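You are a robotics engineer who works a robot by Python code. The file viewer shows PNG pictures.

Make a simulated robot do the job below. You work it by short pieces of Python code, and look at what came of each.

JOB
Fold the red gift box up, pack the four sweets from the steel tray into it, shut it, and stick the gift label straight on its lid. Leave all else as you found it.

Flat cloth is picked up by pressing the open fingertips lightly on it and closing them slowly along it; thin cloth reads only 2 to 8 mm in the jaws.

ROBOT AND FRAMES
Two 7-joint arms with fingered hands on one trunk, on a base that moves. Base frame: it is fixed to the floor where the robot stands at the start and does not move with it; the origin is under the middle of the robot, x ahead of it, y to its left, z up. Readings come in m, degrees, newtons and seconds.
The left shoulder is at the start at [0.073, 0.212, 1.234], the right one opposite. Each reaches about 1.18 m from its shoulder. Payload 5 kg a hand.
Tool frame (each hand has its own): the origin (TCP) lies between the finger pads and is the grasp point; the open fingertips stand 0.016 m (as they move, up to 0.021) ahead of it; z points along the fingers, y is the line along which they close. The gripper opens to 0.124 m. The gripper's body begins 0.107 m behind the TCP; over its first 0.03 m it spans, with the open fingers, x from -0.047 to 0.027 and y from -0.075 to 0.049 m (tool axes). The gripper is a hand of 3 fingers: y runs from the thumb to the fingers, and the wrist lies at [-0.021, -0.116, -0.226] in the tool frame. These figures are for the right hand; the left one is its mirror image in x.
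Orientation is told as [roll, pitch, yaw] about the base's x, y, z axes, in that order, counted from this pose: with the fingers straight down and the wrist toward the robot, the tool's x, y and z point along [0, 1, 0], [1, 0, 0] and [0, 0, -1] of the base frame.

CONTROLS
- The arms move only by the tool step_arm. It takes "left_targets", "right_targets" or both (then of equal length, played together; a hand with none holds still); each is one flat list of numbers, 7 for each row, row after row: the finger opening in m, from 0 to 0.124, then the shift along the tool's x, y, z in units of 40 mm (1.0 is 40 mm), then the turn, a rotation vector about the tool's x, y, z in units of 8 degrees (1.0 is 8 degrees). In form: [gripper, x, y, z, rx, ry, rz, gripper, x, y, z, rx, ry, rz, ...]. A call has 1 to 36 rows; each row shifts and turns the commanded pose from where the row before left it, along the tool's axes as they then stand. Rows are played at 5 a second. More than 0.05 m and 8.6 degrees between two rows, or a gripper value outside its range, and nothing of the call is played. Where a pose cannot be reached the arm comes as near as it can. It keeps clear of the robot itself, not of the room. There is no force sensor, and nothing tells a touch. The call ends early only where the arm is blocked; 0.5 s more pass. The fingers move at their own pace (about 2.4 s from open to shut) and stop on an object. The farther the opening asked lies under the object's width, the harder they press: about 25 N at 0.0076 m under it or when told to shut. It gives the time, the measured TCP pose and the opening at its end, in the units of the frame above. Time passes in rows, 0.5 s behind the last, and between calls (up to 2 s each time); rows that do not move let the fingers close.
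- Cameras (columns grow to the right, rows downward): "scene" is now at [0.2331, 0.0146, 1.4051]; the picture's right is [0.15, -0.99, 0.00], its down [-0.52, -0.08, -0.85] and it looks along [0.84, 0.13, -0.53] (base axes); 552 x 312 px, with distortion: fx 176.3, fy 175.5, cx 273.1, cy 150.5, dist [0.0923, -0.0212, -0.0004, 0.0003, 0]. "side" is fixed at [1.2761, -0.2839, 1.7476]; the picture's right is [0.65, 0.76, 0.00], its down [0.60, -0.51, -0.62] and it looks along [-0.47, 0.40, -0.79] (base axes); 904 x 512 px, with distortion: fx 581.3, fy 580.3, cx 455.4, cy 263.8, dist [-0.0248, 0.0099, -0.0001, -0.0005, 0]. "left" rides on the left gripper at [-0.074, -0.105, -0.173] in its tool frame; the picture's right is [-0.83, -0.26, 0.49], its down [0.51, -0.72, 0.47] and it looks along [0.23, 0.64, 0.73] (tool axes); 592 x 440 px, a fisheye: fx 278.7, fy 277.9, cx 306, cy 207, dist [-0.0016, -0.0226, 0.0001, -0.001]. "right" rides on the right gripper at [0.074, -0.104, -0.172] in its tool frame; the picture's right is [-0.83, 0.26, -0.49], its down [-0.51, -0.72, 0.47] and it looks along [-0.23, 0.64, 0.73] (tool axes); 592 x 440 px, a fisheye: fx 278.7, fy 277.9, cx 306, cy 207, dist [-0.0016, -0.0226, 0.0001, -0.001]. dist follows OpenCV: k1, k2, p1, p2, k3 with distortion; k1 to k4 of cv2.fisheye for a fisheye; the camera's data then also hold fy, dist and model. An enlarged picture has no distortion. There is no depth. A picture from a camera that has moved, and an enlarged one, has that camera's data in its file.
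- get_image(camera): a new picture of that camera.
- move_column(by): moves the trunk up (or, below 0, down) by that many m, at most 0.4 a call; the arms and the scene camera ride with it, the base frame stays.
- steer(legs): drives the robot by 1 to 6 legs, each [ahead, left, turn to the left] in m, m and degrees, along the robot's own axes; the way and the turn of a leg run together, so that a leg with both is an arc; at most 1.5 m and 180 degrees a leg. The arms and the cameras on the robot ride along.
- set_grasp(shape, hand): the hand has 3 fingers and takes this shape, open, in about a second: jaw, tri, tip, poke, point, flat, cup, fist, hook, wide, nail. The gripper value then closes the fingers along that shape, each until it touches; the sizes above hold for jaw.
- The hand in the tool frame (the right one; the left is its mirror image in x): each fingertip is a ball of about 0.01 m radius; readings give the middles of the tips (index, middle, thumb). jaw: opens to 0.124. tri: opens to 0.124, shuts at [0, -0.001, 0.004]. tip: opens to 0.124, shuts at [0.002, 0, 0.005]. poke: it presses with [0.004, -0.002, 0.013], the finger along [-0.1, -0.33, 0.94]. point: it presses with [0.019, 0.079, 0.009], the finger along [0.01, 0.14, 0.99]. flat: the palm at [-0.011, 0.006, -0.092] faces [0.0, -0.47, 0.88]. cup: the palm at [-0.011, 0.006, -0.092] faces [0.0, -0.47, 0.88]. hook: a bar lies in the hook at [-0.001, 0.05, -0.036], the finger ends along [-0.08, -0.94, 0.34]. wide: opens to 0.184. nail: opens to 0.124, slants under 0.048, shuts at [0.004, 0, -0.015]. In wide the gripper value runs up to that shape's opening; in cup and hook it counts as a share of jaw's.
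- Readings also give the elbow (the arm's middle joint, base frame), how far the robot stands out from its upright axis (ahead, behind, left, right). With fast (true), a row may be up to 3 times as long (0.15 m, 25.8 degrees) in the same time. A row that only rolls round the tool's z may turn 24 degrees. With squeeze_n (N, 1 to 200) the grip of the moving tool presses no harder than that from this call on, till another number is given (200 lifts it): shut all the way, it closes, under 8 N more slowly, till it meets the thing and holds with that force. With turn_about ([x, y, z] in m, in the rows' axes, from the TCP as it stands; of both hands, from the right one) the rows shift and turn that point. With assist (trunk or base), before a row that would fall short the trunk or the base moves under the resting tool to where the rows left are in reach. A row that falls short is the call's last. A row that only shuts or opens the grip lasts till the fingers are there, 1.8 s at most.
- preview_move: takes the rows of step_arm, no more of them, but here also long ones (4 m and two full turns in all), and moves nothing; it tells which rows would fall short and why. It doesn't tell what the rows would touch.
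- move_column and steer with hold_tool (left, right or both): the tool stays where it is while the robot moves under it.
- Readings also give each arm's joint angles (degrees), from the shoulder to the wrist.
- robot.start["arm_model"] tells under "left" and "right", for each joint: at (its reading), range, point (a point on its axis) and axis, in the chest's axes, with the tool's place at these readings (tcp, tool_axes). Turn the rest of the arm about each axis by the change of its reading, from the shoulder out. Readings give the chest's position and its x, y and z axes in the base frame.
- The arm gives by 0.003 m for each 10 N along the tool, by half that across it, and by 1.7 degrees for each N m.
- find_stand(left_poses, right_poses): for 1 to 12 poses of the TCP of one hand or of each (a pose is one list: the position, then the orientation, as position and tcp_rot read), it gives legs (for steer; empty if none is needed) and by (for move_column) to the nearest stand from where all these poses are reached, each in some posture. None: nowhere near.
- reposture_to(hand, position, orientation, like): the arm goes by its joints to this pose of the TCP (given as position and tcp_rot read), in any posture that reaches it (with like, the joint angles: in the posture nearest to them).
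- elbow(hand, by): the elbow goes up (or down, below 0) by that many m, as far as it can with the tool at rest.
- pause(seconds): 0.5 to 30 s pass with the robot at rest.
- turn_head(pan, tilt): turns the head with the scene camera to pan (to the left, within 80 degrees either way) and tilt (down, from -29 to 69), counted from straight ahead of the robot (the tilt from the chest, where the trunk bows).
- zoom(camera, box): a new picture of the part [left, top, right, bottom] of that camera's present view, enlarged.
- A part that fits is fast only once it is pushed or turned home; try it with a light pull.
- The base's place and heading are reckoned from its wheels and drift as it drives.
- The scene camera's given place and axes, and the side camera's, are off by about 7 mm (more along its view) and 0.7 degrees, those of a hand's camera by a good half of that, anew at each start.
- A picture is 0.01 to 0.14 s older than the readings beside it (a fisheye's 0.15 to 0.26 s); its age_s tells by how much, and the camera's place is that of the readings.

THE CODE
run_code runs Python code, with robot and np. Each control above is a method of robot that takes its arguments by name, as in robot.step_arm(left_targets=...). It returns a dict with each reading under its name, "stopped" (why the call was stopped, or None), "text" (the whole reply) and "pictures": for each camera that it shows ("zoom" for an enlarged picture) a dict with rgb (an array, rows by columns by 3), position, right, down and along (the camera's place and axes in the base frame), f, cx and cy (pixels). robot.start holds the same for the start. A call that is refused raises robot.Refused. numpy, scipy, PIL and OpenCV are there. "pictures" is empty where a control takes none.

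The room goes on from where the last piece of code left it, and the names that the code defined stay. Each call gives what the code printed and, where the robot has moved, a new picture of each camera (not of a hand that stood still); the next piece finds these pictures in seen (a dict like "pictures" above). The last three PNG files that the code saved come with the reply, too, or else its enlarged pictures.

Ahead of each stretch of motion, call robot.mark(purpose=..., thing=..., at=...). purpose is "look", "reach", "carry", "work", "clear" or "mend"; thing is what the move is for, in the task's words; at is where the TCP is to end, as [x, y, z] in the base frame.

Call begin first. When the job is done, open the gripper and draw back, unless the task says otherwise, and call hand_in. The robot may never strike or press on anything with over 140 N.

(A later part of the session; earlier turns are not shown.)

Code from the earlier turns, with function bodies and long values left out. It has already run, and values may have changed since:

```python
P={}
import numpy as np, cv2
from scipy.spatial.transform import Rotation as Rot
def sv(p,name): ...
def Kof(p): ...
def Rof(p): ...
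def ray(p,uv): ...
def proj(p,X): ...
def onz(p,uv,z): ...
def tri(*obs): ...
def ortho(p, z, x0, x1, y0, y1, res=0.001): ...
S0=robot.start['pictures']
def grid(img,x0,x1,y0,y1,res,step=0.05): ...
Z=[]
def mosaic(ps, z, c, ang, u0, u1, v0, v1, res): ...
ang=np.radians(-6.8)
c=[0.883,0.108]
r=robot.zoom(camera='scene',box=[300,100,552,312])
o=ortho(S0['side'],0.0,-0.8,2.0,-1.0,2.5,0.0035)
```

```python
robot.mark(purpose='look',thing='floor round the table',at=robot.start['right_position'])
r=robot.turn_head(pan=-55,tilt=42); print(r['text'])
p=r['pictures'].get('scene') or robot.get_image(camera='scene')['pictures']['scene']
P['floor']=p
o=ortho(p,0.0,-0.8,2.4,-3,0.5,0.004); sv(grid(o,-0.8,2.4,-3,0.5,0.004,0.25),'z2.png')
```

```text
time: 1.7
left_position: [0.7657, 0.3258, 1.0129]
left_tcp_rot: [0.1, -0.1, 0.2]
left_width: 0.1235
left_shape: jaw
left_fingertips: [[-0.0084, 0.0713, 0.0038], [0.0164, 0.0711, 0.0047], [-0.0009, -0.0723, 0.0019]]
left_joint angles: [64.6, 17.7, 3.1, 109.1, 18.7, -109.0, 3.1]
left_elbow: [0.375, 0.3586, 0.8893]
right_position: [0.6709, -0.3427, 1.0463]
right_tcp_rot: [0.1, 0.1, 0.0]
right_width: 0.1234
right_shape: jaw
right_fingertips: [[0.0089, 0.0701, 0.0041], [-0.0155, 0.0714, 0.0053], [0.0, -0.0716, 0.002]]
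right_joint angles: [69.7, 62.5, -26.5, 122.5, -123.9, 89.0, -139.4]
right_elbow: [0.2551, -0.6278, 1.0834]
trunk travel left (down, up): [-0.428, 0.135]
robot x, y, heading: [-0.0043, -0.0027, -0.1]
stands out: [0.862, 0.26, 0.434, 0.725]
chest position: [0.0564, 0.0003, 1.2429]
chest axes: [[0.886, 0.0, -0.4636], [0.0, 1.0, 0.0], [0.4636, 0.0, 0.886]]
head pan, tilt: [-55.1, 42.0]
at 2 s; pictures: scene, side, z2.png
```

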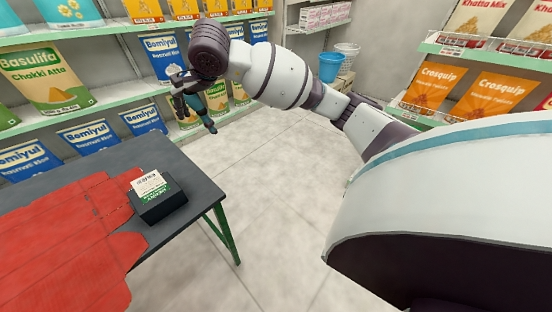

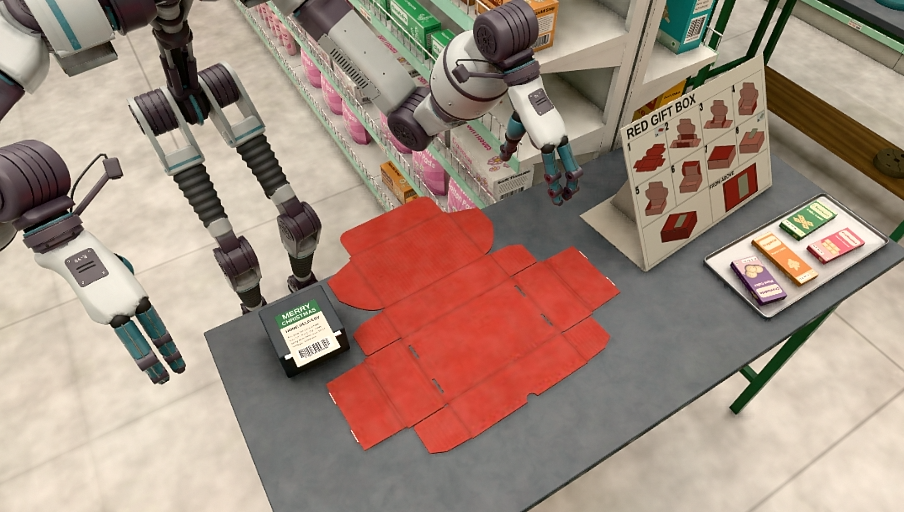

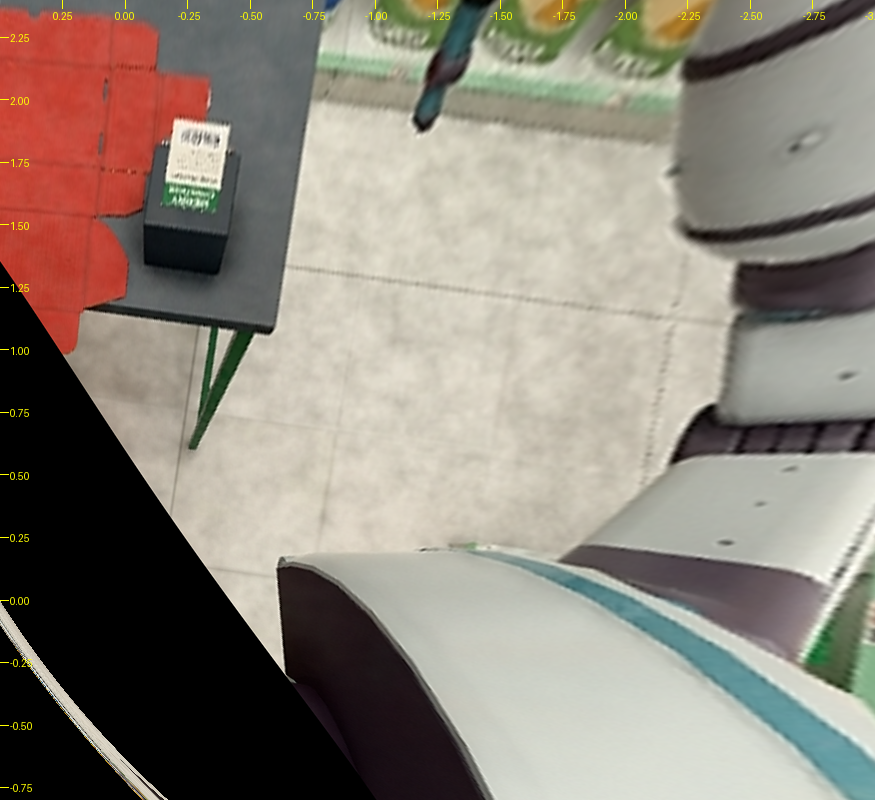

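```python
CAL=[]
def zm(cam,box):
    p=robot.zoom(camera=cam,box=box)['pictures']['zoom']; p['cam']=cam; return p
a=zm('scene',[330,0,552,200]); sv(cv2.resize(a['rgb'],None,fx=2,fy=2,interpolation=cv2.INTER_CUBIC),'z1.png'); P['shelf']=a
CAL0=dict(side=Z+[P['si']],scene=[P['sc'],zm('scene',[0,150,170,312])],left=[zm('left',[290,70,590,370]),P['lc'],zm('left',[440,60,592,240]),zm('left',[380,260,592,440])],right=[zm('right',[20,20,230,230])])
sv(CAL0['left'][0],'z2.png'); sv(CAL0['right'][0],'z3.png')
print(CAL0['scene'][1]['position'],CAL0['scene'][1]['along'])
```

```text
[ 0.1889 -0.0735  1.3882] [ 0.4251 -0.6089 -0.6697]
at 2 s; pictures: z1.png, z2.png, z3.png
```

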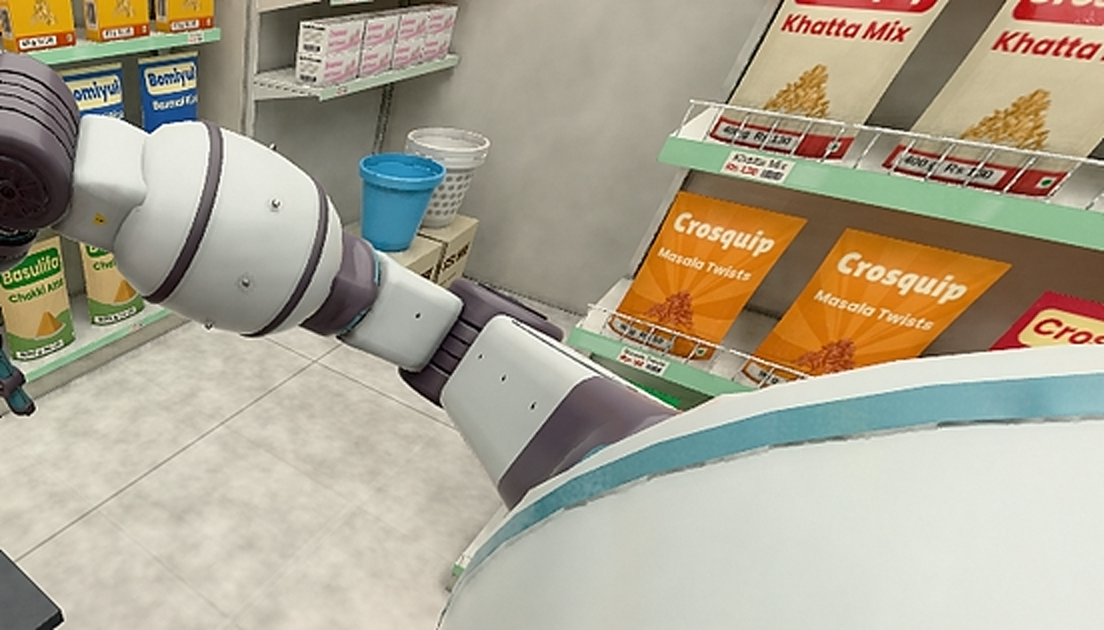

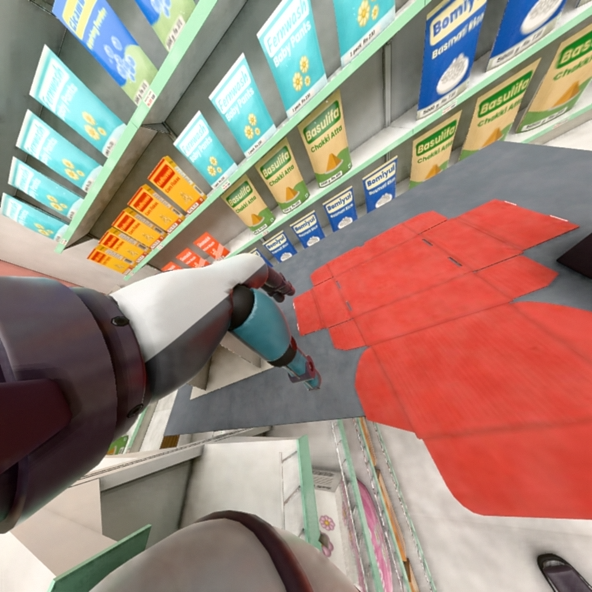

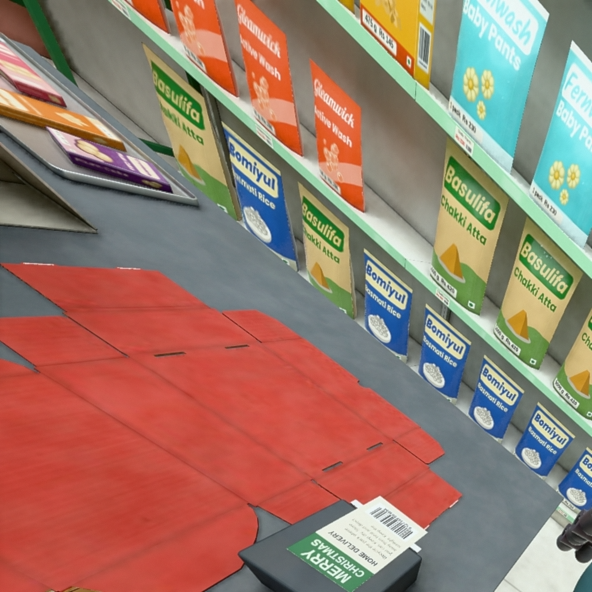

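```python
lib2 = r'''
from scipy.optimize import least_squares
from scipy.ndimage import map_coordinates
def T(p=(0,0,0),R=None):
    M=np.eye(4); M[:3,3]=p
    if R is not None: M[:3,:3]=R
    return M
def Rx(a): return Rot.from_euler('x',a,degrees=True).as_matrix()
def Ry(a): return Rot.from_euler('y',a,degrees=True).as_matrix()
def Rz(a): return Rot.from_euler('z',a,degrees=True).as_matrix()
def ap(M,X): return np.array(X,float)@M[:3,:3].T+M[:3,3]
# every panel: local x = away from hinge, local y = along hinge, z = inner face normal; origin on the inner (top) face
TH=0.002
HZ=-0.001
EAR=[(0,2.6),(67.2,2.6),(70.8,6.2),(70.8,55.8),(46.3,68.2),(0,71)]
DUST=[(0,2),(15,6),(29,15),(43,30),(55,47),(65,66),(65,118),(0,140)]
def mm(a): return np.array(a,float)/1000
def mir(a): return [(x,-y) for x,y in a]
INN=[(0,72.6),(72.8,69.8),(72.8,54),(75.2,52),(75.2,27),(72.8,25),(72.8,-25),(75.2,-27),(75.2,-52),(72.8,-54),(72.8,-69.8),(0,-72.6)]
TUCK=[(0,111.2),(47,111.2),(56,109),(63,103),(67.6,92),(67.6,-92),(63,-103),(56,-109),(47,-111.2),(0,-111.2)]
PAN={ # name: parent, origin(mm), yaw, polygon
'base':(None,(0,0),0,[(-76.2,-126.6),(76.2,-126.6),(76.2,126.6),(-76.2,126.6)]),
'F':('base',(-76.2,0),180,[(0,123.8),(73.2,123.8),(73.2,10.5),(66,8),(62.5,0),(66,-8),(73.2,-10.5),(73.2,-123.8),(0,-123.8)]),
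'FL':('F',(0,-123.8),-90,EAR),'FR':('F',(0,123.8),90,mir(EAR)),
'B':('base',(76.2,0),0,[(0,123.8),(74,123.8),(74,-123.8),(0,-123.8)]),
'BL':('B',(0,123.8),90,mir(EAR)),'BR':('B',(0,-123.8),-90,EAR),
'lid':('B',(74,0),0,[(0,116),(147.6,116),(147.6,-116),(0,-116)]),
'DL':('lid',(0,116),90,mir(DUST)),'DR':('lid',(0,-116),-90,DUST),
'tuck':('lid',(147.6,0),0,TUCK),
'L':('base',(0,126.6),90,[(0,76.6),(75,76.6),(75,-76.6),(0,-76.6)]),'Ls':('L',(75,0),0,[(0,72.8),(6,72.6),(6,-72.6),(0,-72.8)]),'Li':('Ls',(6,0),0,INN),
'R':('base',(0,-126.6),-90,[(0,76.6),(75,76.6),(75,-76.6),(0,-76.6)]),'Rs':('R',(75,0),0,[(0,72.8),(6,72.6),(6,-72.6),(0,-72.8)]),'Ri':('Rs',(6,0),0,INN),
}
def frames(TB,A):
    Fr={}
    for n,(par,o,yaw,poly) in PAN.items():
        if par is None: Fr[n]=TB; continue
        Fr[n]=Fr[par]@T((o[0]/1000,o[1]/1000,HZ),Rz(yaw))@T(R=Ry(-A.get(n,0)))@T((0,0,-HZ))
    return Fr
def poly3(Fr,n,z=0):
    q=mm(PAN[n][3]); return ap(Fr[n],np.c_[q,np.full(len(q),z)])
def overlay(p,TB,A,scale=1,extra=None,names=None):
    im=cv2.resize(p['rgb'].astype(np.uint8),None,fx=scale,fy=scale,interpolation=cv2.INTER_CUBIC); Fr=frames(TB,A)
    for n in (names or PAN):
        q=poly3(Fr,n); q=np.concatenate([np.linspace(a,b,6) for a,b in zip(q,np.roll(q,-1,0))])
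        if ((q-p['position'])@p['along']).min()<0.02: continue
        uv=(proj(p,q)+0.5)*scale-0.5
        cv2.polylines(im,[np.round(uv*16).astype(np.int32)],True,(0,255,255),1,cv2.LINE_AA,4)
    if extra is not None:
        for u in (proj(p,extra)+0.5)*scale-0.5: cv2.circle(im,(int(round(u[0])),int(round(u[1]))),3,(255,255,0),1,cv2.LINE_AA)
    return im
def fixcam(p,d):
    # d: 3 shift + 3 rotvec, both in the camera's own axes
    q=dict(p); R=Rof(p); U,_,Vt=np.linalg.svd(R); R=U@Vt
    q['position']=np.array(p['position'])+np.array(d[:3])@R
    R2=Rot.from_rotvec(d[3:6]).as_matrix().T@R
    q['right'],q['down'],q['along']=R2; return q
def movecam(p,M):
    q=dict(p); q['position']=ap(M,p['position'])
    for k in ('right','down','along'): q[k]=M[:3,:3]@np.array(p[k])
    return q
def redness(p):
    a=p['rgb'].astype(np.float32); return a[...,0]-np.maximum(a[...,1],a[...,2])
def outline_samples(A=None,names=None,step=0.008):
    # free edges of the flat blank: (panel, local point, local outward normal)
    Fr=frames(np.eye(4),{}); polys={n:poly3(Fr,n)[:,:2].astype(np.float32)*1000 for n in PAN}; out=[]
    for n in (names or PAN):
        q=mm(PAN[n][3]); cen=q.mean(0)
        area=np.sum(q[:,0]*np.roll(q[:,1],-1)-q[:,1]*np.roll(q[:,0],-1))
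        for a,b in zip(q,np.roll(q,-1,0)):
            L=np.linalg.norm(b-a)
            if L<0.018: continue
            t=(b-a)/L; nr=np.array([t[1],-t[0]])*np.sign(area)
            for s in np.arange(0.005,L-0.004,step):
                x=a+t*s; w=ap(Fr[n],[*(x+nr*0.008),0])[:2]*1000
                w2=ap(Fr[n],[*(x+nr*0.004),0])[:2]*1000
                if any(cv2.pointPolygonTest(pl,(float(w[0]),float(w[1])),False)>=0 or cv2.pointPolygonTest(pl,(float(w2[0]),float(w2[1])),False)>=0 for pl in polys.values()): continue
                out.append((n,np.array([*x,0]),np.array([*nr,0])))
    return out
def find_edges(p,X,N,rng):
    # X points, N outward normals (3D); returns index, pixel found, image normal
    red=redness(p); h,w=red.shape; ok=((X-p['position'])@p['along'])>0.05
    u=proj(p,X); tan=np.cross(N,[0,0,1.]) if N.ndim==2 else N[:,1]; Nn=N if N.ndim==2 else N[:,0]
    t=proj(p,X+tan*0.001)-u; t/=np.linalg.norm(t,axis=1)[:,None]; n=np.c_[t[:,1],-t[:,0]]
    sg=np.sign(np.sum((proj(p,X+Nn*0.001)-u)*n,1)); n*=sg[:,None]
    res=[]
    for i in np.where(ok)[0]:
        R=max(3,rng*p['f']/np.linalg.norm(X[i]-p['position'])); s=np.arange(-R,R,0.25); q=u[i]+s[:,None]*n[i]
        if q[:,0].min()<1 or q[:,1].min()<1 or q[:,0].max()>w-2 or q[:,1].max()>h-2: continue
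        v=map_coordinates(red,[q[:,1],q[:,0]],order=1); hi=np.median(v[:6])
        if hi<70 or np.median(v[-6:])>30: continue
        k=np.argmax(v<hi*0.55)
        if k<2: continue
        f=(v[k-1]-hi*0.55)/(v[k-1]-v[k]); res.append((i,*(q[k-1]+f*(q[k]-q[k-1])),*n[i]))
    return np.array(res).reshape(-1,5)
'''
open('lib2.py','w').write(lib2); exec(lib2)
OS=outline_samples(); print(len(OS))
Fr0=frames(np.eye(4),{})
XL=np.array([ap(Fr0[n],x) for n,x,nr in OS]); NL=np.array([Fr0[n][:3,:3]@nr for n,x,nr in OS])
cams=['side','scene','left','right']
sig={'side':[.005,.005,.008]+[np.radians(.5)]*3,'scene':[.005,.005,.008]+[np.radians(.5)]*3,'left':[.003,.003,.004]+[np.radians(.3)]*3,'right':[.003,.003,.004]+[np.radians(.3)]*3}
def unpack(x):
    TB=T(x[:3],Rz(x[3])); S=np.diag([x[4],x[4],1,1]); return TB@S,{c:x[5+6*i:11+6*i] for i,c in enumerate(cams)}
x=np.r_[0.883,0.110,0.834,173.6,1.0,np.zeros(24)]
for rng in (0.025,0.015,0.008,0.005,0.004):
    TB,D=unpack(x); obs=[]
    for c in cams:
        for p in CAL0[c]:
            e=find_edges(fixcam(p,D[c]),ap(TB,XL),NL@TB[:3,:3].T,rng)
            if len(e): obs.append((c,p,e))
    def fun(x,det=False):
        TB,D=unpack(x); X=ap(TB,XL); out=[]
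        for c,p,e in obs:
            i=e[:,0].astype(int); r=np.sum((proj(fixcam(p,D[c]),X[i])-e[:,1:3])*e[:,3:5],1)*np.linalg.norm(X[i]-p['position'],axis=1)/p['f']
            out.append(r/0.001)
        if det: return out
        return np.concatenate(out+[D[c]/sig[c] for c in cams])
    s=least_squares(fun,x,loss='soft_l1',x_scale=np.r_[.01,.01,.01,1,.01,np.full(24,.01)]); x=s.x
    print(rng,x[:5],[(c,len(r),round(float(np.median(abs(r))),2)) for (c,p,e),r in zip(obs,fun(x,True))])
TB,D=unpack(x)
for c in cams: print(c,D[c][:3],np.degrees(D[c][3:]))
print(np.sqrt(np.diag(np.linalg.inv(s.jac.T@s.jac)))[:5])
obs0=obs; x0=x.copy()
sv(overlay(fixcam(P['si'],D['side']),TB,{},1.5),'z1.png'); sv(overlay(fixcam(CAL0['left'][0],D['left']),TB,{},2),'z2.png'); sv(overlay(fixcam(CAL0['right'][0],D['right']),TB,{},2),'z3.png')
```

```text
214
0.025 [  0.6962   0.0702   1.0611 173.7963   0.7735] [('side', 49, 0.21), ('side', 31, 0.23), ('side', 44, 0.18), ('side', 31, 0.22), ('side', 50, 0.15), ('side', 2, 0.22), ('side', 191, 0.17), ('scene', 167, 0.22), ('scene', 88, 0.2), ('left', 147, 0.21), ('left', 67, 0.17), ('left', 104, 0.16), ('left', 33, 0.24), ('right', 105, 0.28)]
0.015 [  0.8732   0.1074   0.8295 173.6283   1.0069] [('side', 50, 0.22), ('side', 33, 0.24), ('side', 46, 0.2), ('side', 32, 0.25), ('side', 51, 0.2), ('side', 3, 0.25), ('side', 193, 0.2), ('scene', 193, 0.2), ('scene', 91, 0.25), ('left', 175, 0.47), ('left', 68, 0.4), ('left', 115, 0.3), ('left', 47, 0.3), ('right', 124, 0.25)]
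0.008 [  0.8748   0.1083   0.827  173.654    1.0094] [('side', 56, 0.22), ('side', 37, 0.22), ('side', 49, 0.23), ('side', 37, 0.25), ('side', 55, 0.19), ('side', 6, 0.23), ('side', 197, 0.19), ('scene', 197, 0.19), ('scene', 93, 0.2), ('left', 177, 0.42), ('left', 73, 0.38), ('left', 119, 0.24), ('left', 50, 0.29), ('right', 123, 0.22)]
0.005 [  0.8753   0.1084   0.8265 173.6565   1.0101] [('side', 57, 0.21), ('side', 39, 0.21), ('side', 50, 0.24), ('side', 38, 0.23), ('side', 57, 0.2), ('side', 8, 0.21), ('side', 201, 0.2), ('scene', 197, 0.18), ('scene', 92, 0.18), ('left', 177, 0.41), ('left', 75, 0.39), ('left', 119, 0.22), ('left', 51, 0.27), ('right', 121, 0.21)]
0.004 [  0.8753   0.1085   0.8265 173.6587   1.0102] [('side', 57, 0.2), ('side', 39, 0.21), ('side', 51, 0.26), ('side', 39, 0.24), ('side', 58, 0.19), ('side', 8, 0.21), ('side', 201, 0.19), ('scene', 197, 0.18), ('scene', 92, 0.18), ('left', 177, 0.41), ('left', 75, 0.38), ('left', 119, 0.21), ('left', 51, 0.29), ('right', 121, 0.21)]
side [-0.0094 -0.0025 -0.0013] [-0.0619  0.0473 -0.1242]
scene [-0.003  -0.0048  0.0014] [-1.6705  1.1969 -0.0674]
left [-0.002   0.0019 -0.0007] [ 0.2987  0.1563 -0.0476]
right [-0.0004  0.0017 -0.0142] [-0.2291  0.2676 -0.248 ]
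[0.0032 0.002  0.0036 0.1579 0.0044]
at 2 s; pictures: z1.png, z2.png, z3.png
```

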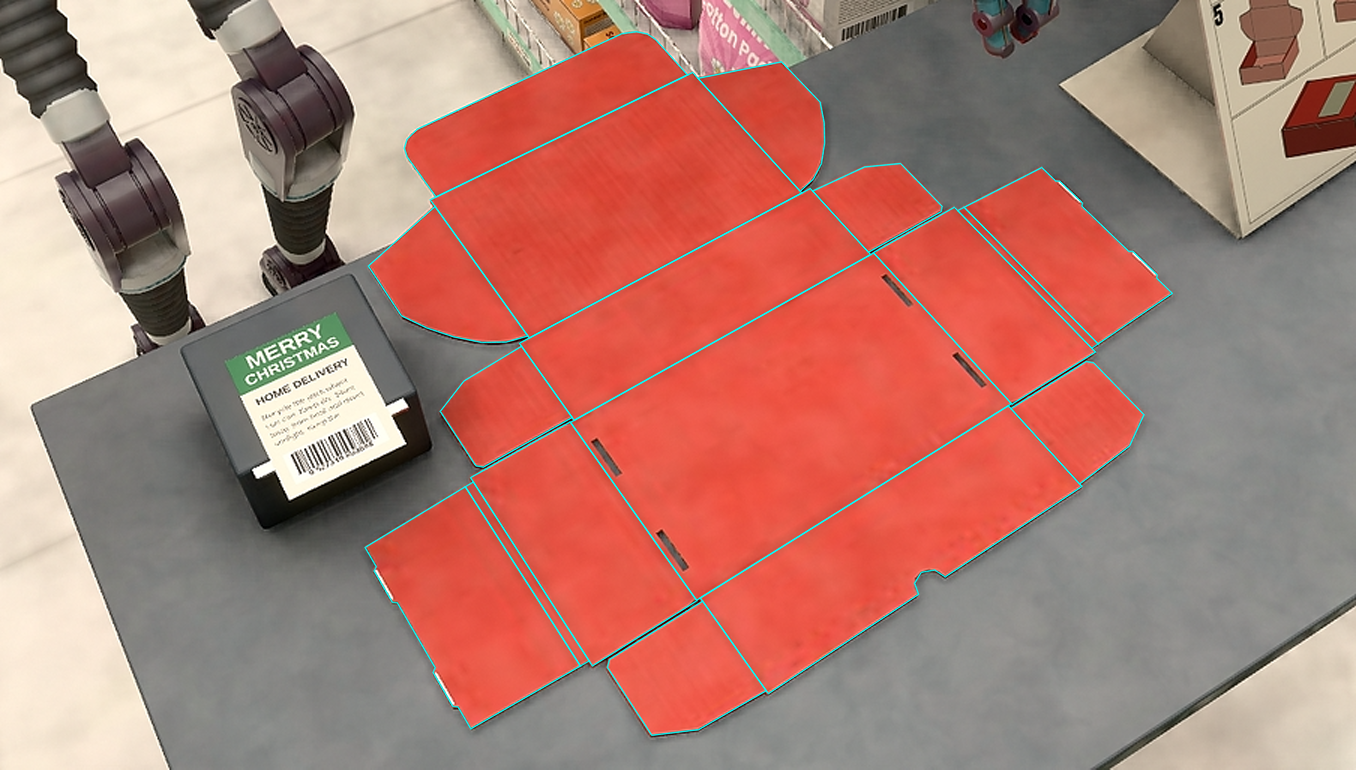

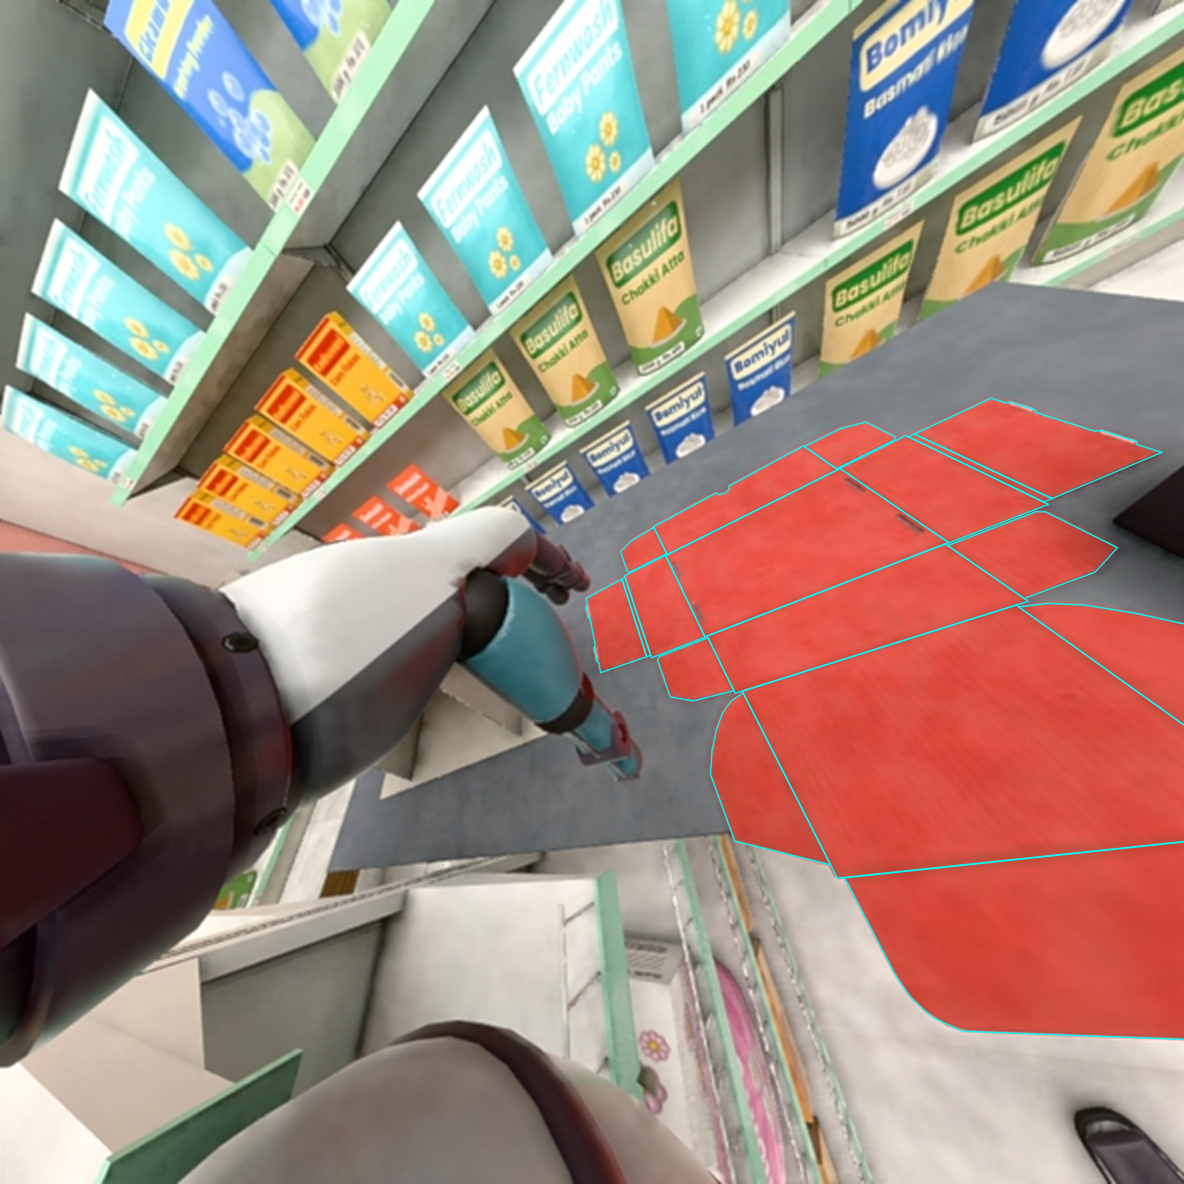

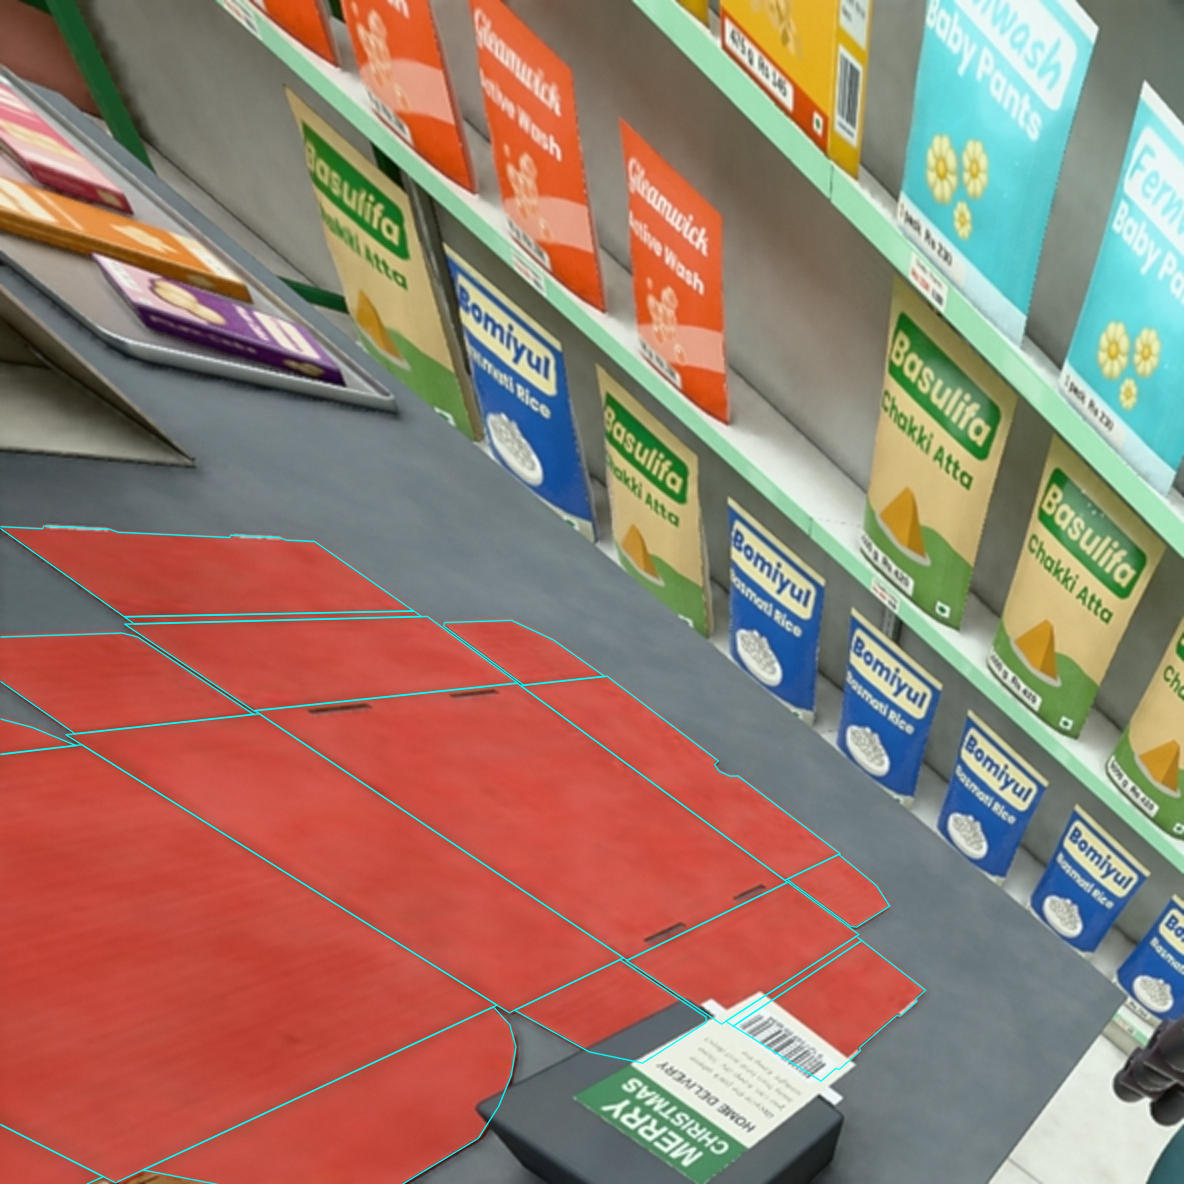

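```python
lib3=r'''
AM=robot.start['arm_model']
R0=np.array([[0,1,0],[1,0,0],[0,0,-1.]]).T
def Rt(rpy): return Rot.from_euler('xyz',rpy,degrees=True).as_matrix()@R0
def rpy(R): return Rot.from_matrix(R@R0.T).as_euler('xyz',degrees=True)
def tcp(r,h): return T(r[h+'_position'],Rt(r[h+'_tcp_rot']))
def chest(r): 
    R=np.array(r['chest axes']).T; U,_,V=np.linalg.svd(R); return T(r['chest position'],U@V)
def fk(h,q,full=False):
    m=AM[h]; M=np.eye(4); pts=[]; axs=[]
    for i in range(7):
        a=np.array(m['axis'][i]); a=a/np.linalg.norm(a); p=np.array(m['point'][i])
        pts.append(M[:3,:3]@p+M[:3,3]); axs.append(M[:3,:3]@a)
        R=cv2.Rodrigues(a*np.radians(q[i]-m['at'][i]))[0]; M=M@T(p-R@p,R)
    U,_,V=np.linalg.svd(np.array(m['tool_axes']).T)
    E=M@T(m['tcp'],U@V)
    return (E,np.array(pts),np.array(axs)) if full else E
def ik(h,C,Tg,q0,it=60,center=0.0):
    Tg=np.linalg.inv(C)@Tg; q=np.array(q0,float); rg=np.array(AM[h]['range']); mid=rg.mean(1); hw=(rg[:,1]-rg[:,0])/2
    for k in range(it):
        E,pts,axs=fk(h,q,True)
        e=np.r_[Tg[:3,3]-E[:3,3],0.3*Rot.from_matrix(Tg[:3,:3]@E[:3,:3].T).as_rotvec()]
        J=np.r_[np.cross(axs,E[:3,3]-pts).T,0.3*axs.T]
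        u=(q-mid)/hw; W=1/(1+ (np.abs(u)>0.8)*40*((np.abs(u)-0.8)/0.2)**2)
        Jp=(W[:,None]*J.T)@np.linalg.inv((J*W)@J.T+1e-4*np.eye(6))
        dq=Jp@e+(np.eye(7)-Jp@J)@(-center*u**5)*(k<it-10)
        n=np.abs(dq).max()
        if n>0.3: dq*=0.3/n
        q=np.clip(q+np.degrees(dq),rg[:,0]+1,rg[:,1]-1)
        if np.linalg.norm(e)<1e-4 and (center==0): break
    return q,np.linalg.norm(e)
'''
open('lib3.py','w').write(lib3); exec(lib3)
st=robot.start; C=chest(st)
for h in ('left','right'):
    E,pts,_=fk(h,st[h+'_joint angles'],True); print(h,(C@E)[:3,3],rpy((C@E)[:3,:3])); print(ap(C,pts))
sd=fixcam(S0['side'],D['side']); ZT=0.8245
print('table',onz(sd,[(205,333),(903,246),(775,148)],ZT), onz(fixcam(CAL0['right'][0],D['right']),[(563,494)],ZT))
print('card base',onz(sd,[(645,271),(773,189),(580,217)],ZT))
# card top: assume rectangle
b0,b1=onz(sd,[(645,271),(773,189)],ZT); e=(b1-b0)/np.linalg.norm(b1-b0)
for b,uv in ((b0,(620,129)),(b1,(763,56))):
    d=ray(sd,uv)[0]; t=((b-sd['position'])@e)/(d@e); print('card top',sd['position']+t*d)
sh=fixcam(P['shelf'],D['scene'])
for z in (0.1,0.15,0.2): print('shelf corner',onz(sh,[(227,285)],z))
print(ray(sh,[(284,170),(330,78)]),sh['position'])
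```

```text
left [0.7673 0.3266 1.0137] [ 0.0133 -0.0836  0.0444]
[[0.0741 0.1282 1.2336]
 [0.0741 0.212  1.2336]
 [0.1563 0.2557 1.1244]
 [0.3765 0.3593 0.8916]
 [0.484  0.363  0.9901]
 [0.6512 0.3478 1.2391]
 [0.6844 0.3478 1.1952]]
right [ 0.6709 -0.3424  1.046 ] [-0.0641 -0.0117  0.0264]
[[ 0.0741 -0.1277  1.2336]
 [ 0.0741 -0.2114  1.2336]
 [ 0.1185 -0.3387  1.1844]
 [ 0.2555 -0.6284  1.0807]
 [ 0.37   -0.5591  1.1388]
 [ 0.555  -0.3636  1.2716]
 [ 0.5881 -0.3636  1.2277]]
table [[ 0.5395 -0.2797  0.8245]
 [ 1.2863  0.9335  0.8245]
 [ 0.9417  1.0073  0.8245]] [[ 1.1013 -0.3662  0.8245]]
card base [[0.9748 0.4616 0.8245]
 [1.0152 0.8748 0.8245]
 [0.7899 0.4717 0.8245]]
card top [0.8238 0.4764 1.082 ]
card top [0.861  0.8899 1.082 ]
shelf corner [[ 0.1694 -1.2458  0.1   ]]
shelf corner [[ 0.1703 -1.2004  0.15  ]]
shelf corner [[ 0.1713 -1.1551  0.2   ]]
[[-0.0176 -0.8992 -0.4373]
 [-0.0194 -0.9774 -0.2105]] [ 0.1938 -0.0753  1.3908]
at 2 s; pictures: none, as the robot has not moved
```

```python
robot.mark(purpose='reach',thing='red gift box',at=[0.766,0.326,1.133])
r=robot.move_column(by=0.12); 
r=robot.turn_head(pan=0,tilt=45); print(r['text']); R_=r
def leg(a,b):
    # twist that takes pose a to pose b
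    th=np.radians(b[2]-a[2]); d=Rz(-a[2])[:2,:2]@(np.array(b[:2])-a[:2])
    V=np.eye(2) if abs(th)<1e-6 else np.array([[np.sin(th),-(1-np.cos(th))],[1-np.cos(th),np.sin(th)]])/th
    return [*np.linalg.solve(V,d),b[2]-a[2]]
def run_leg(a,l,s):
    th=np.radians(l[2]*s); V=np.eye(2) if abs(th)<1e-6 else np.array([[np.sin(th),-(1-np.cos(th))],[1-np.cos(th),np.sin(th)]])/th
    return [*(np.array(a[:2])+Rz(a[2])[:2,:2]@V@np.array(l[:2])*s),a[2]+l[2]*s]
W=[r['robot x, y, heading'],[0.42,-0.70,55],[1.42,-0.62,135],[1.58,0.03,173.6]]
legs=[leg(a,b) for a,b in zip(W,W[1:])]; print(legs)
im=np.full((900,900,3),255,np.uint8); f=lambda p:(int(300-p[1]*300+100),int(720-p[0]*300))
for pl in ([(0.54,-0.28),(1.10,-0.366),(1.30,0.99),(0.73,1.06)],[(0.975,0.46),(1.015,0.875),(0.83,0.89),(0.79,0.47)],[(0.17,-1.13),(-1,-0.96),(-1,-1.5),(0.12,-1.6)],[(1.80,-1.6),(2.25,1.4),(2.5,1.4),(2.3,-1.6)],[(0.66,0.46),(-1,0.70),(-1,1.2),(0.7,1.0)]):
    cv2.polylines(im,[np.array([f(p) for p in pl])],True,(0,0,0),2)
C=chest(r); Bi=np.linalg.inv(T([*W[0][:2],0],Rz(W[0][2])))
for a,l in zip(W,legs):
    for s in np.linspace(0,1,5):
        b=run_leg(a,l,s); M=T([*b[:2],0],Rz(b[2]))@Bi
        cv2.circle(im,f(b),int(0.27*300),(0,150,0),1)
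        for h,col in (('left',(255,0,0)),('right',(0,0,255))):
            E,pts,_=fk(h,r[h+'_joint angles'],True); q=ap(M@C,np.r_[pts[[1,3,5]],[E[:3,3]]]); cv2.polylines(im,[np.array([f(p) for p in q])],False,col,1)
sv(im,'z1.png')
```

```text
time: 5.4
left_position: [0.7666, 0.3253, 1.1323]
left_tcp_rot: [0.0, -0.2, 0.2]
left_width: 0.1235
left_shape: jaw
left_fingertips: [[-0.0084, 0.0713, 0.0038], [0.0163, 0.0707, 0.0043], [-0.0009, -0.0723, 0.0019]]
left_joint angles: [51.1, 21.6, -3.2, 100.1, 22.2, -101.6, 6.8]
left_elbow: [0.3339, 0.3884, 1.0478]
right_position: [0.671, -0.3431, 1.1653]
right_tcp_rot: [-0.2, 0.0, 0.2]
right_width: 0.1234
right_shape: jaw
right_fingertips: [[0.0089, 0.0701, 0.0041], [-0.0155, 0.0714, 0.0053], [0.0, -0.0716, 0.002]]
right_joint angles: [66.0, 63.3, -43.8, 114.6, -122.9, 81.5, -138.7]
right_elbow: [0.2268, -0.6265, 1.2532]
trunk travel left (down, up): [-0.548, 0.015]
robot x, y, heading: [-0.0043, -0.0027, -0.1]
stands out: [0.862, 0.26, 0.463, 0.722]
chest position: [-0.0014, 0.0004, 1.3692]
chest axes: [[0.9829, 0.0, -0.1842], [0.0, 1.0, 0.0], [0.1842, 0.0, 0.9829]]
head pan, tilt: [0.0, 44.9]
[[np.float64(0.05727371943122859), np.float64(-0.8466341416452023), 55.1], [np.float64(-0.008102488174739552), np.float64(-1.0895399713748342), 80], [np.float64(0.14034515387143304), np.float64(-0.6676399232995248), 38.599999999999994]]
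at 5 s; pictures: scene, right, left, side, z1.png
```

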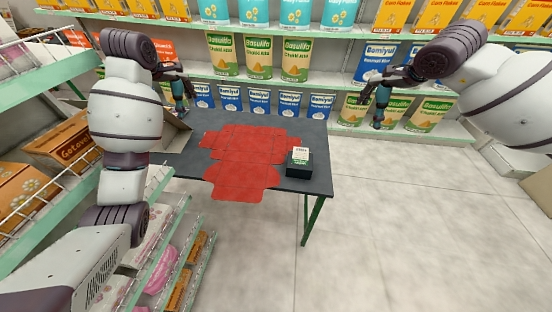

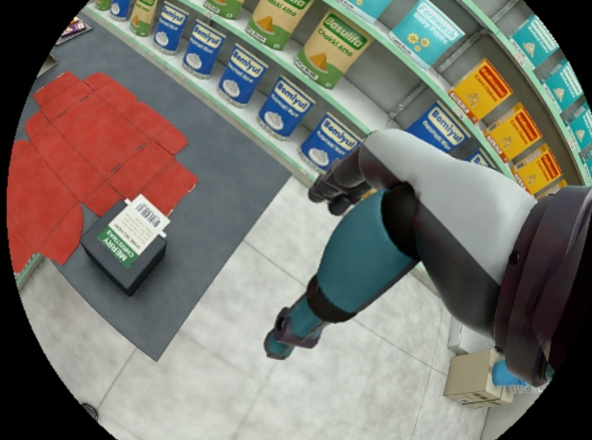

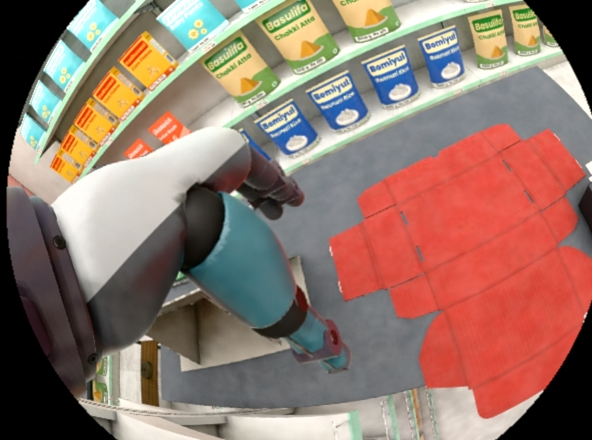

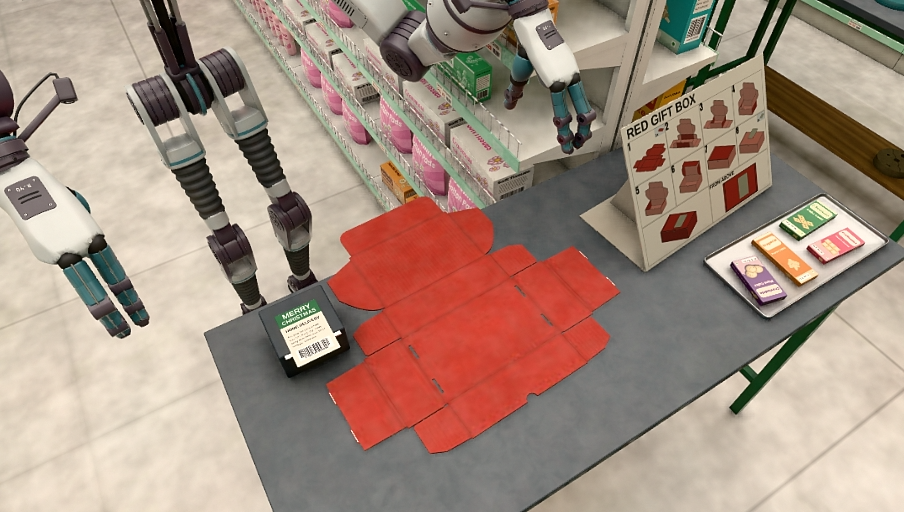

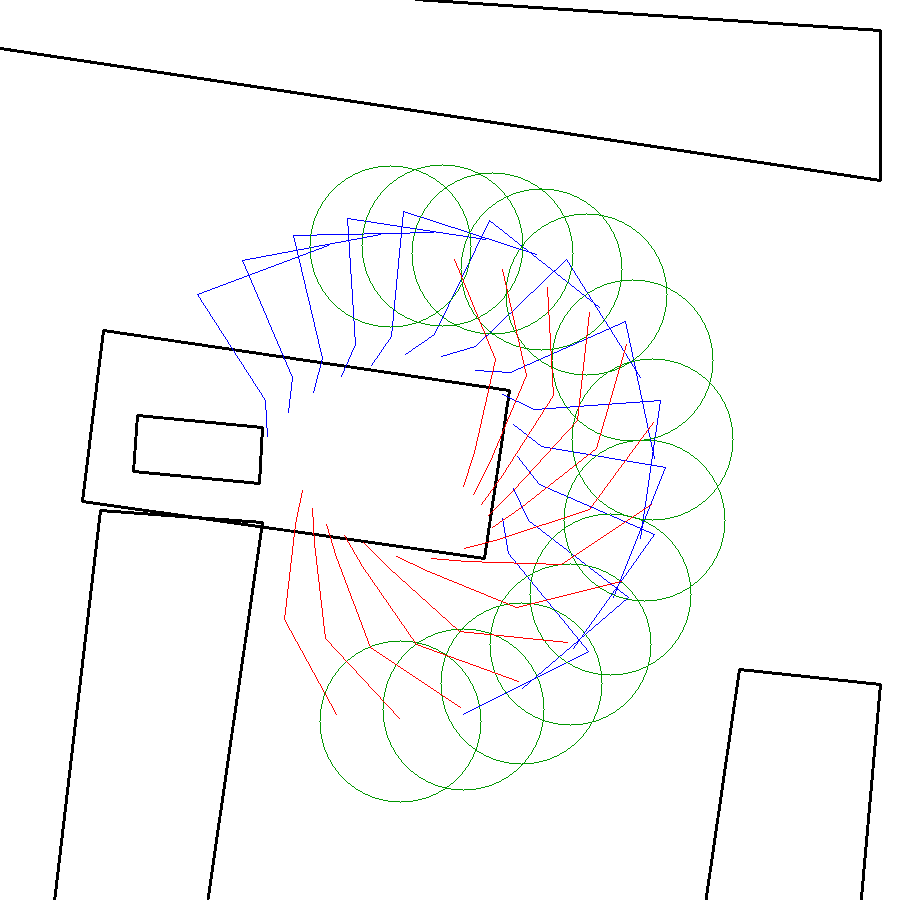

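```python
CAL0['scene'].append(zm('scene',[185,115,315,210])); CAL0['left'].append(zm('left',[330,130,560,400])); CAL0['right'].append(zm('right',[20,60,210,260]))
ST1=R_; HZ1=dict(l=zm('side',[490,0,610,165]),r=zm('side',[0,200,170,350]))
robot.mark(purpose='reach',thing='red gift box',at=[1.0,0.1,1.15])
r=robot.steer(legs=[[0.055,-0.85,55],[0.0,-1.09,80]]); print(r['text']); R_=r
```

```text
time: 23.0
left_position: [0.6834, -0.2914, 1.1341]
left_tcp_rot: [-0.1, -0.1, 131.3]
left_width: 0.1235
left_shape: jaw
left_fingertips: [[-0.0084, 0.0713, 0.0038], [0.0163, 0.0707, 0.0043], [-0.0009, -0.0723, 0.0019]]
left_joint angles: [51.1, 21.6, -3.2, 100.1, 22.2, -101.6, 6.9]
left_elbow: [0.9213, -0.6539, 1.0489]
right_position: [1.2461, 0.0786, 1.1673]
right_tcp_rot: [-0.1, 0.0, 131.5]
right_width: 0.1234
right_shape: jaw
right_fingertips: [[0.0089, 0.0701, 0.0041], [-0.0155, 0.0714, 0.0053], [0.0, -0.0716, 0.002]]
right_joint angles: [66.1, 63.3, -43.8, 114.6, -122.9, 81.5, -138.7]
right_elbow: [1.7528, -0.0636, 1.2508]
trunk travel left (down, up): [-0.548, 0.016]
robot x, y, heading: [1.4322, -0.6517, 131.3]
stands out: [0.862, 0.26, 0.462, 0.723]
chest position: [1.4354, -0.6517, 1.3683]
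chest axes: [[-0.6504, 0.7369, -0.1842], [-0.7498, -0.6616, 0.0005], [-0.1215, 0.1384, 0.9829]]
head pan, tilt: [0.0, 44.9]
cut short: leg 1, 2
at 23 s; pictures: scene, right, left, side, 036_zoom.png, 037_zoom.png, 038_zoom.png
```

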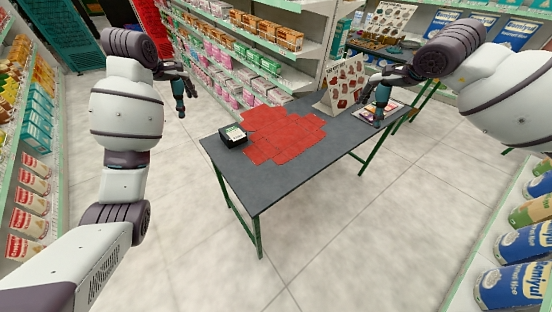

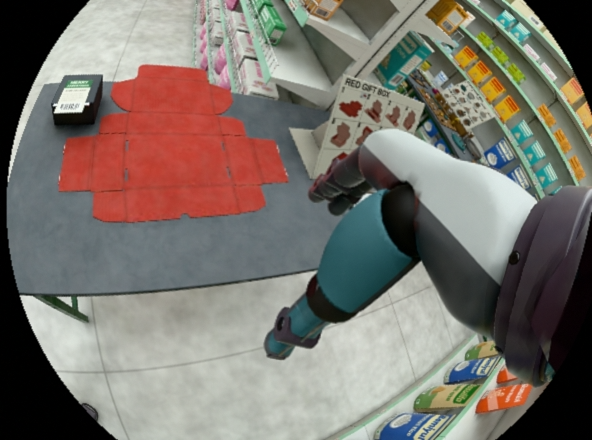

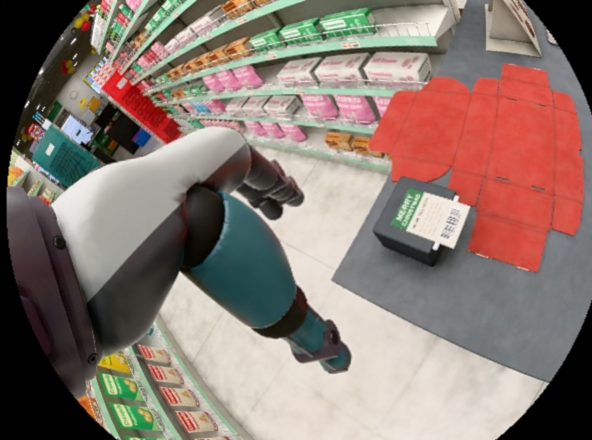

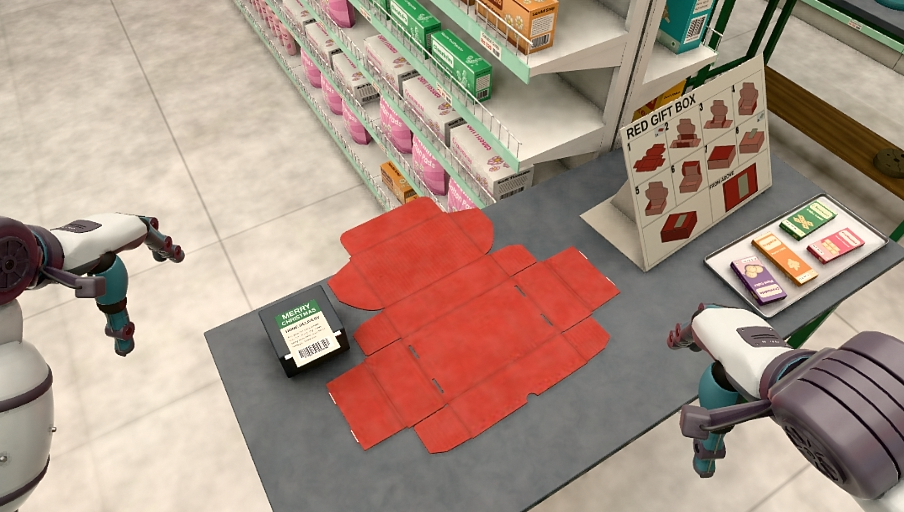

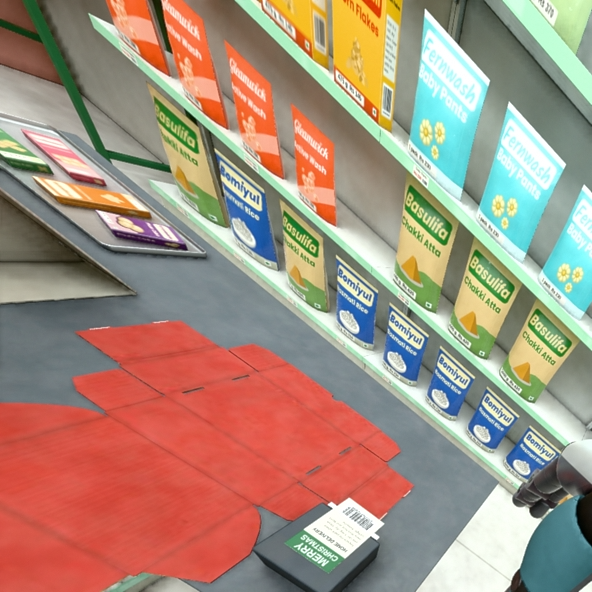

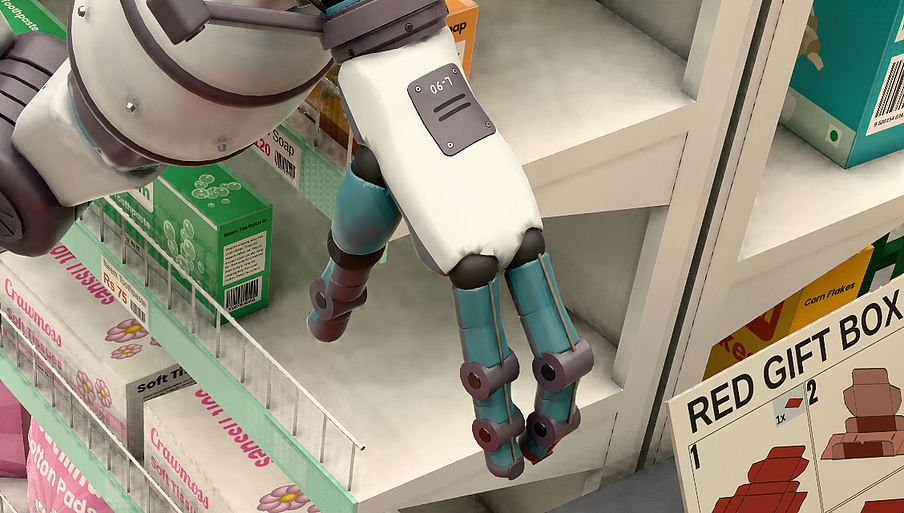

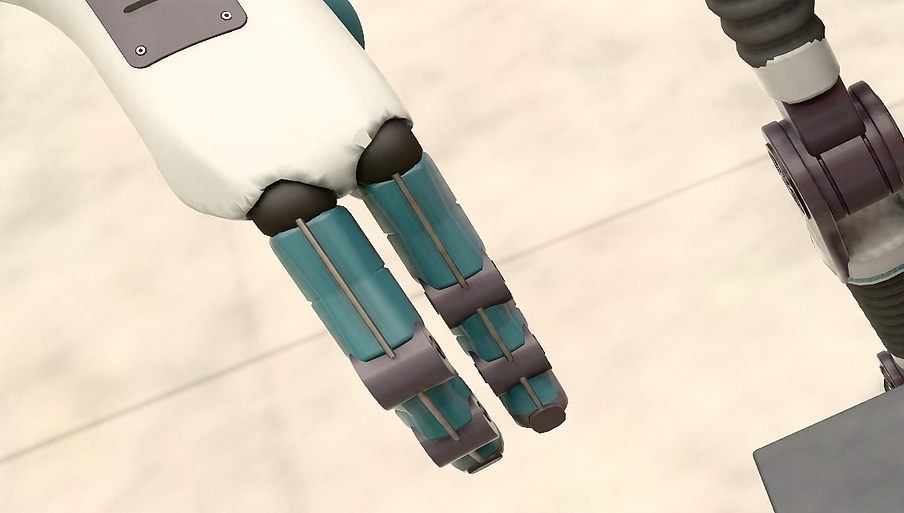

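```python
ST2=R_
CAL1=dict(scene=[zm('scene',[215,95,335,175])],left=[zm('left',[370,60,590,280]),zm('left',[400,150,520,270])],right=[zm('right',[50,55,290,235]),zm('right',[110,100,290,230])])
HZ2=dict(l=zm('side',[20,195,220,370]),r=zm('side',[640,290,840,490]))
def fit_blank(cal,D,TB0,rngs=(0.03,0.015,0.008,0.005),free_z=False,idx=None):
    y=np.r_[TB0[:3,3],np.degrees(np.arctan2(TB0[1,0],TB0[0,0]))]; sc=np.linalg.norm(TB0[:3,0])
    mk=lambda y:T(y[:3],Rz(y[3]))@np.diag([sc,sc,1,1])
    for rng in rngs:
        TB=mk(y); ob=[]
        for c in cal:
            for p in cal[c]:
                pf=fixcam(p,D[c]); e=find_edges(pf,ap(TB,XL),NL@TB[:3,:3].T,rng)
                if len(e): ob.append((pf,e,np.linalg.norm(ap(TB,XL)[e[:,0].astype(int)]-p['position'],axis=1)/p['f']))
        def fun(y):
            X=ap(mk(y),XL); return np.concatenate([np.sum((proj(p,X[e[:,0].astype(int)])-e[:,1:3])*e[:,3:5],1)*w/0.001 for p,e,w in ob]+[[(y[2]-TB0[2,3])*(0 if free_z else 1e6)]])
        s=least_squares(fun,y,loss='soft_l1'); y=s.x
    return mk(y),y,np.median(abs(s.fun)),len(s.fun)
TB0=TB.copy()
for c in CAL1: print(c,fit_blank({c:CAL1[c]},D,TB0,(0.05,0.03,0.015,0.008))[1:])
sv(HZ2['l'],'z1.png'); sv(HZ2['r'],'z2.png'); sv(overlay(fixcam(CAL1['right'][0],D['right']),TB0,{},1.5),'z3.png')
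```

```text
scene (array([  0.8944,   0.1209,   0.8265, 170.651 ]), np.float64(0.24965628613315197), 191)
left (array([  0.9015,   0.1187,   0.8265, 170.6151]), np.float64(0.6646563987659032), 213)
right (array([  0.8961,   0.1178,   0.8265, 170.5791]), np.float64(0.271324214377536), 352)
at 23 s; pictures: z1.png, z2.png, z3.png
```

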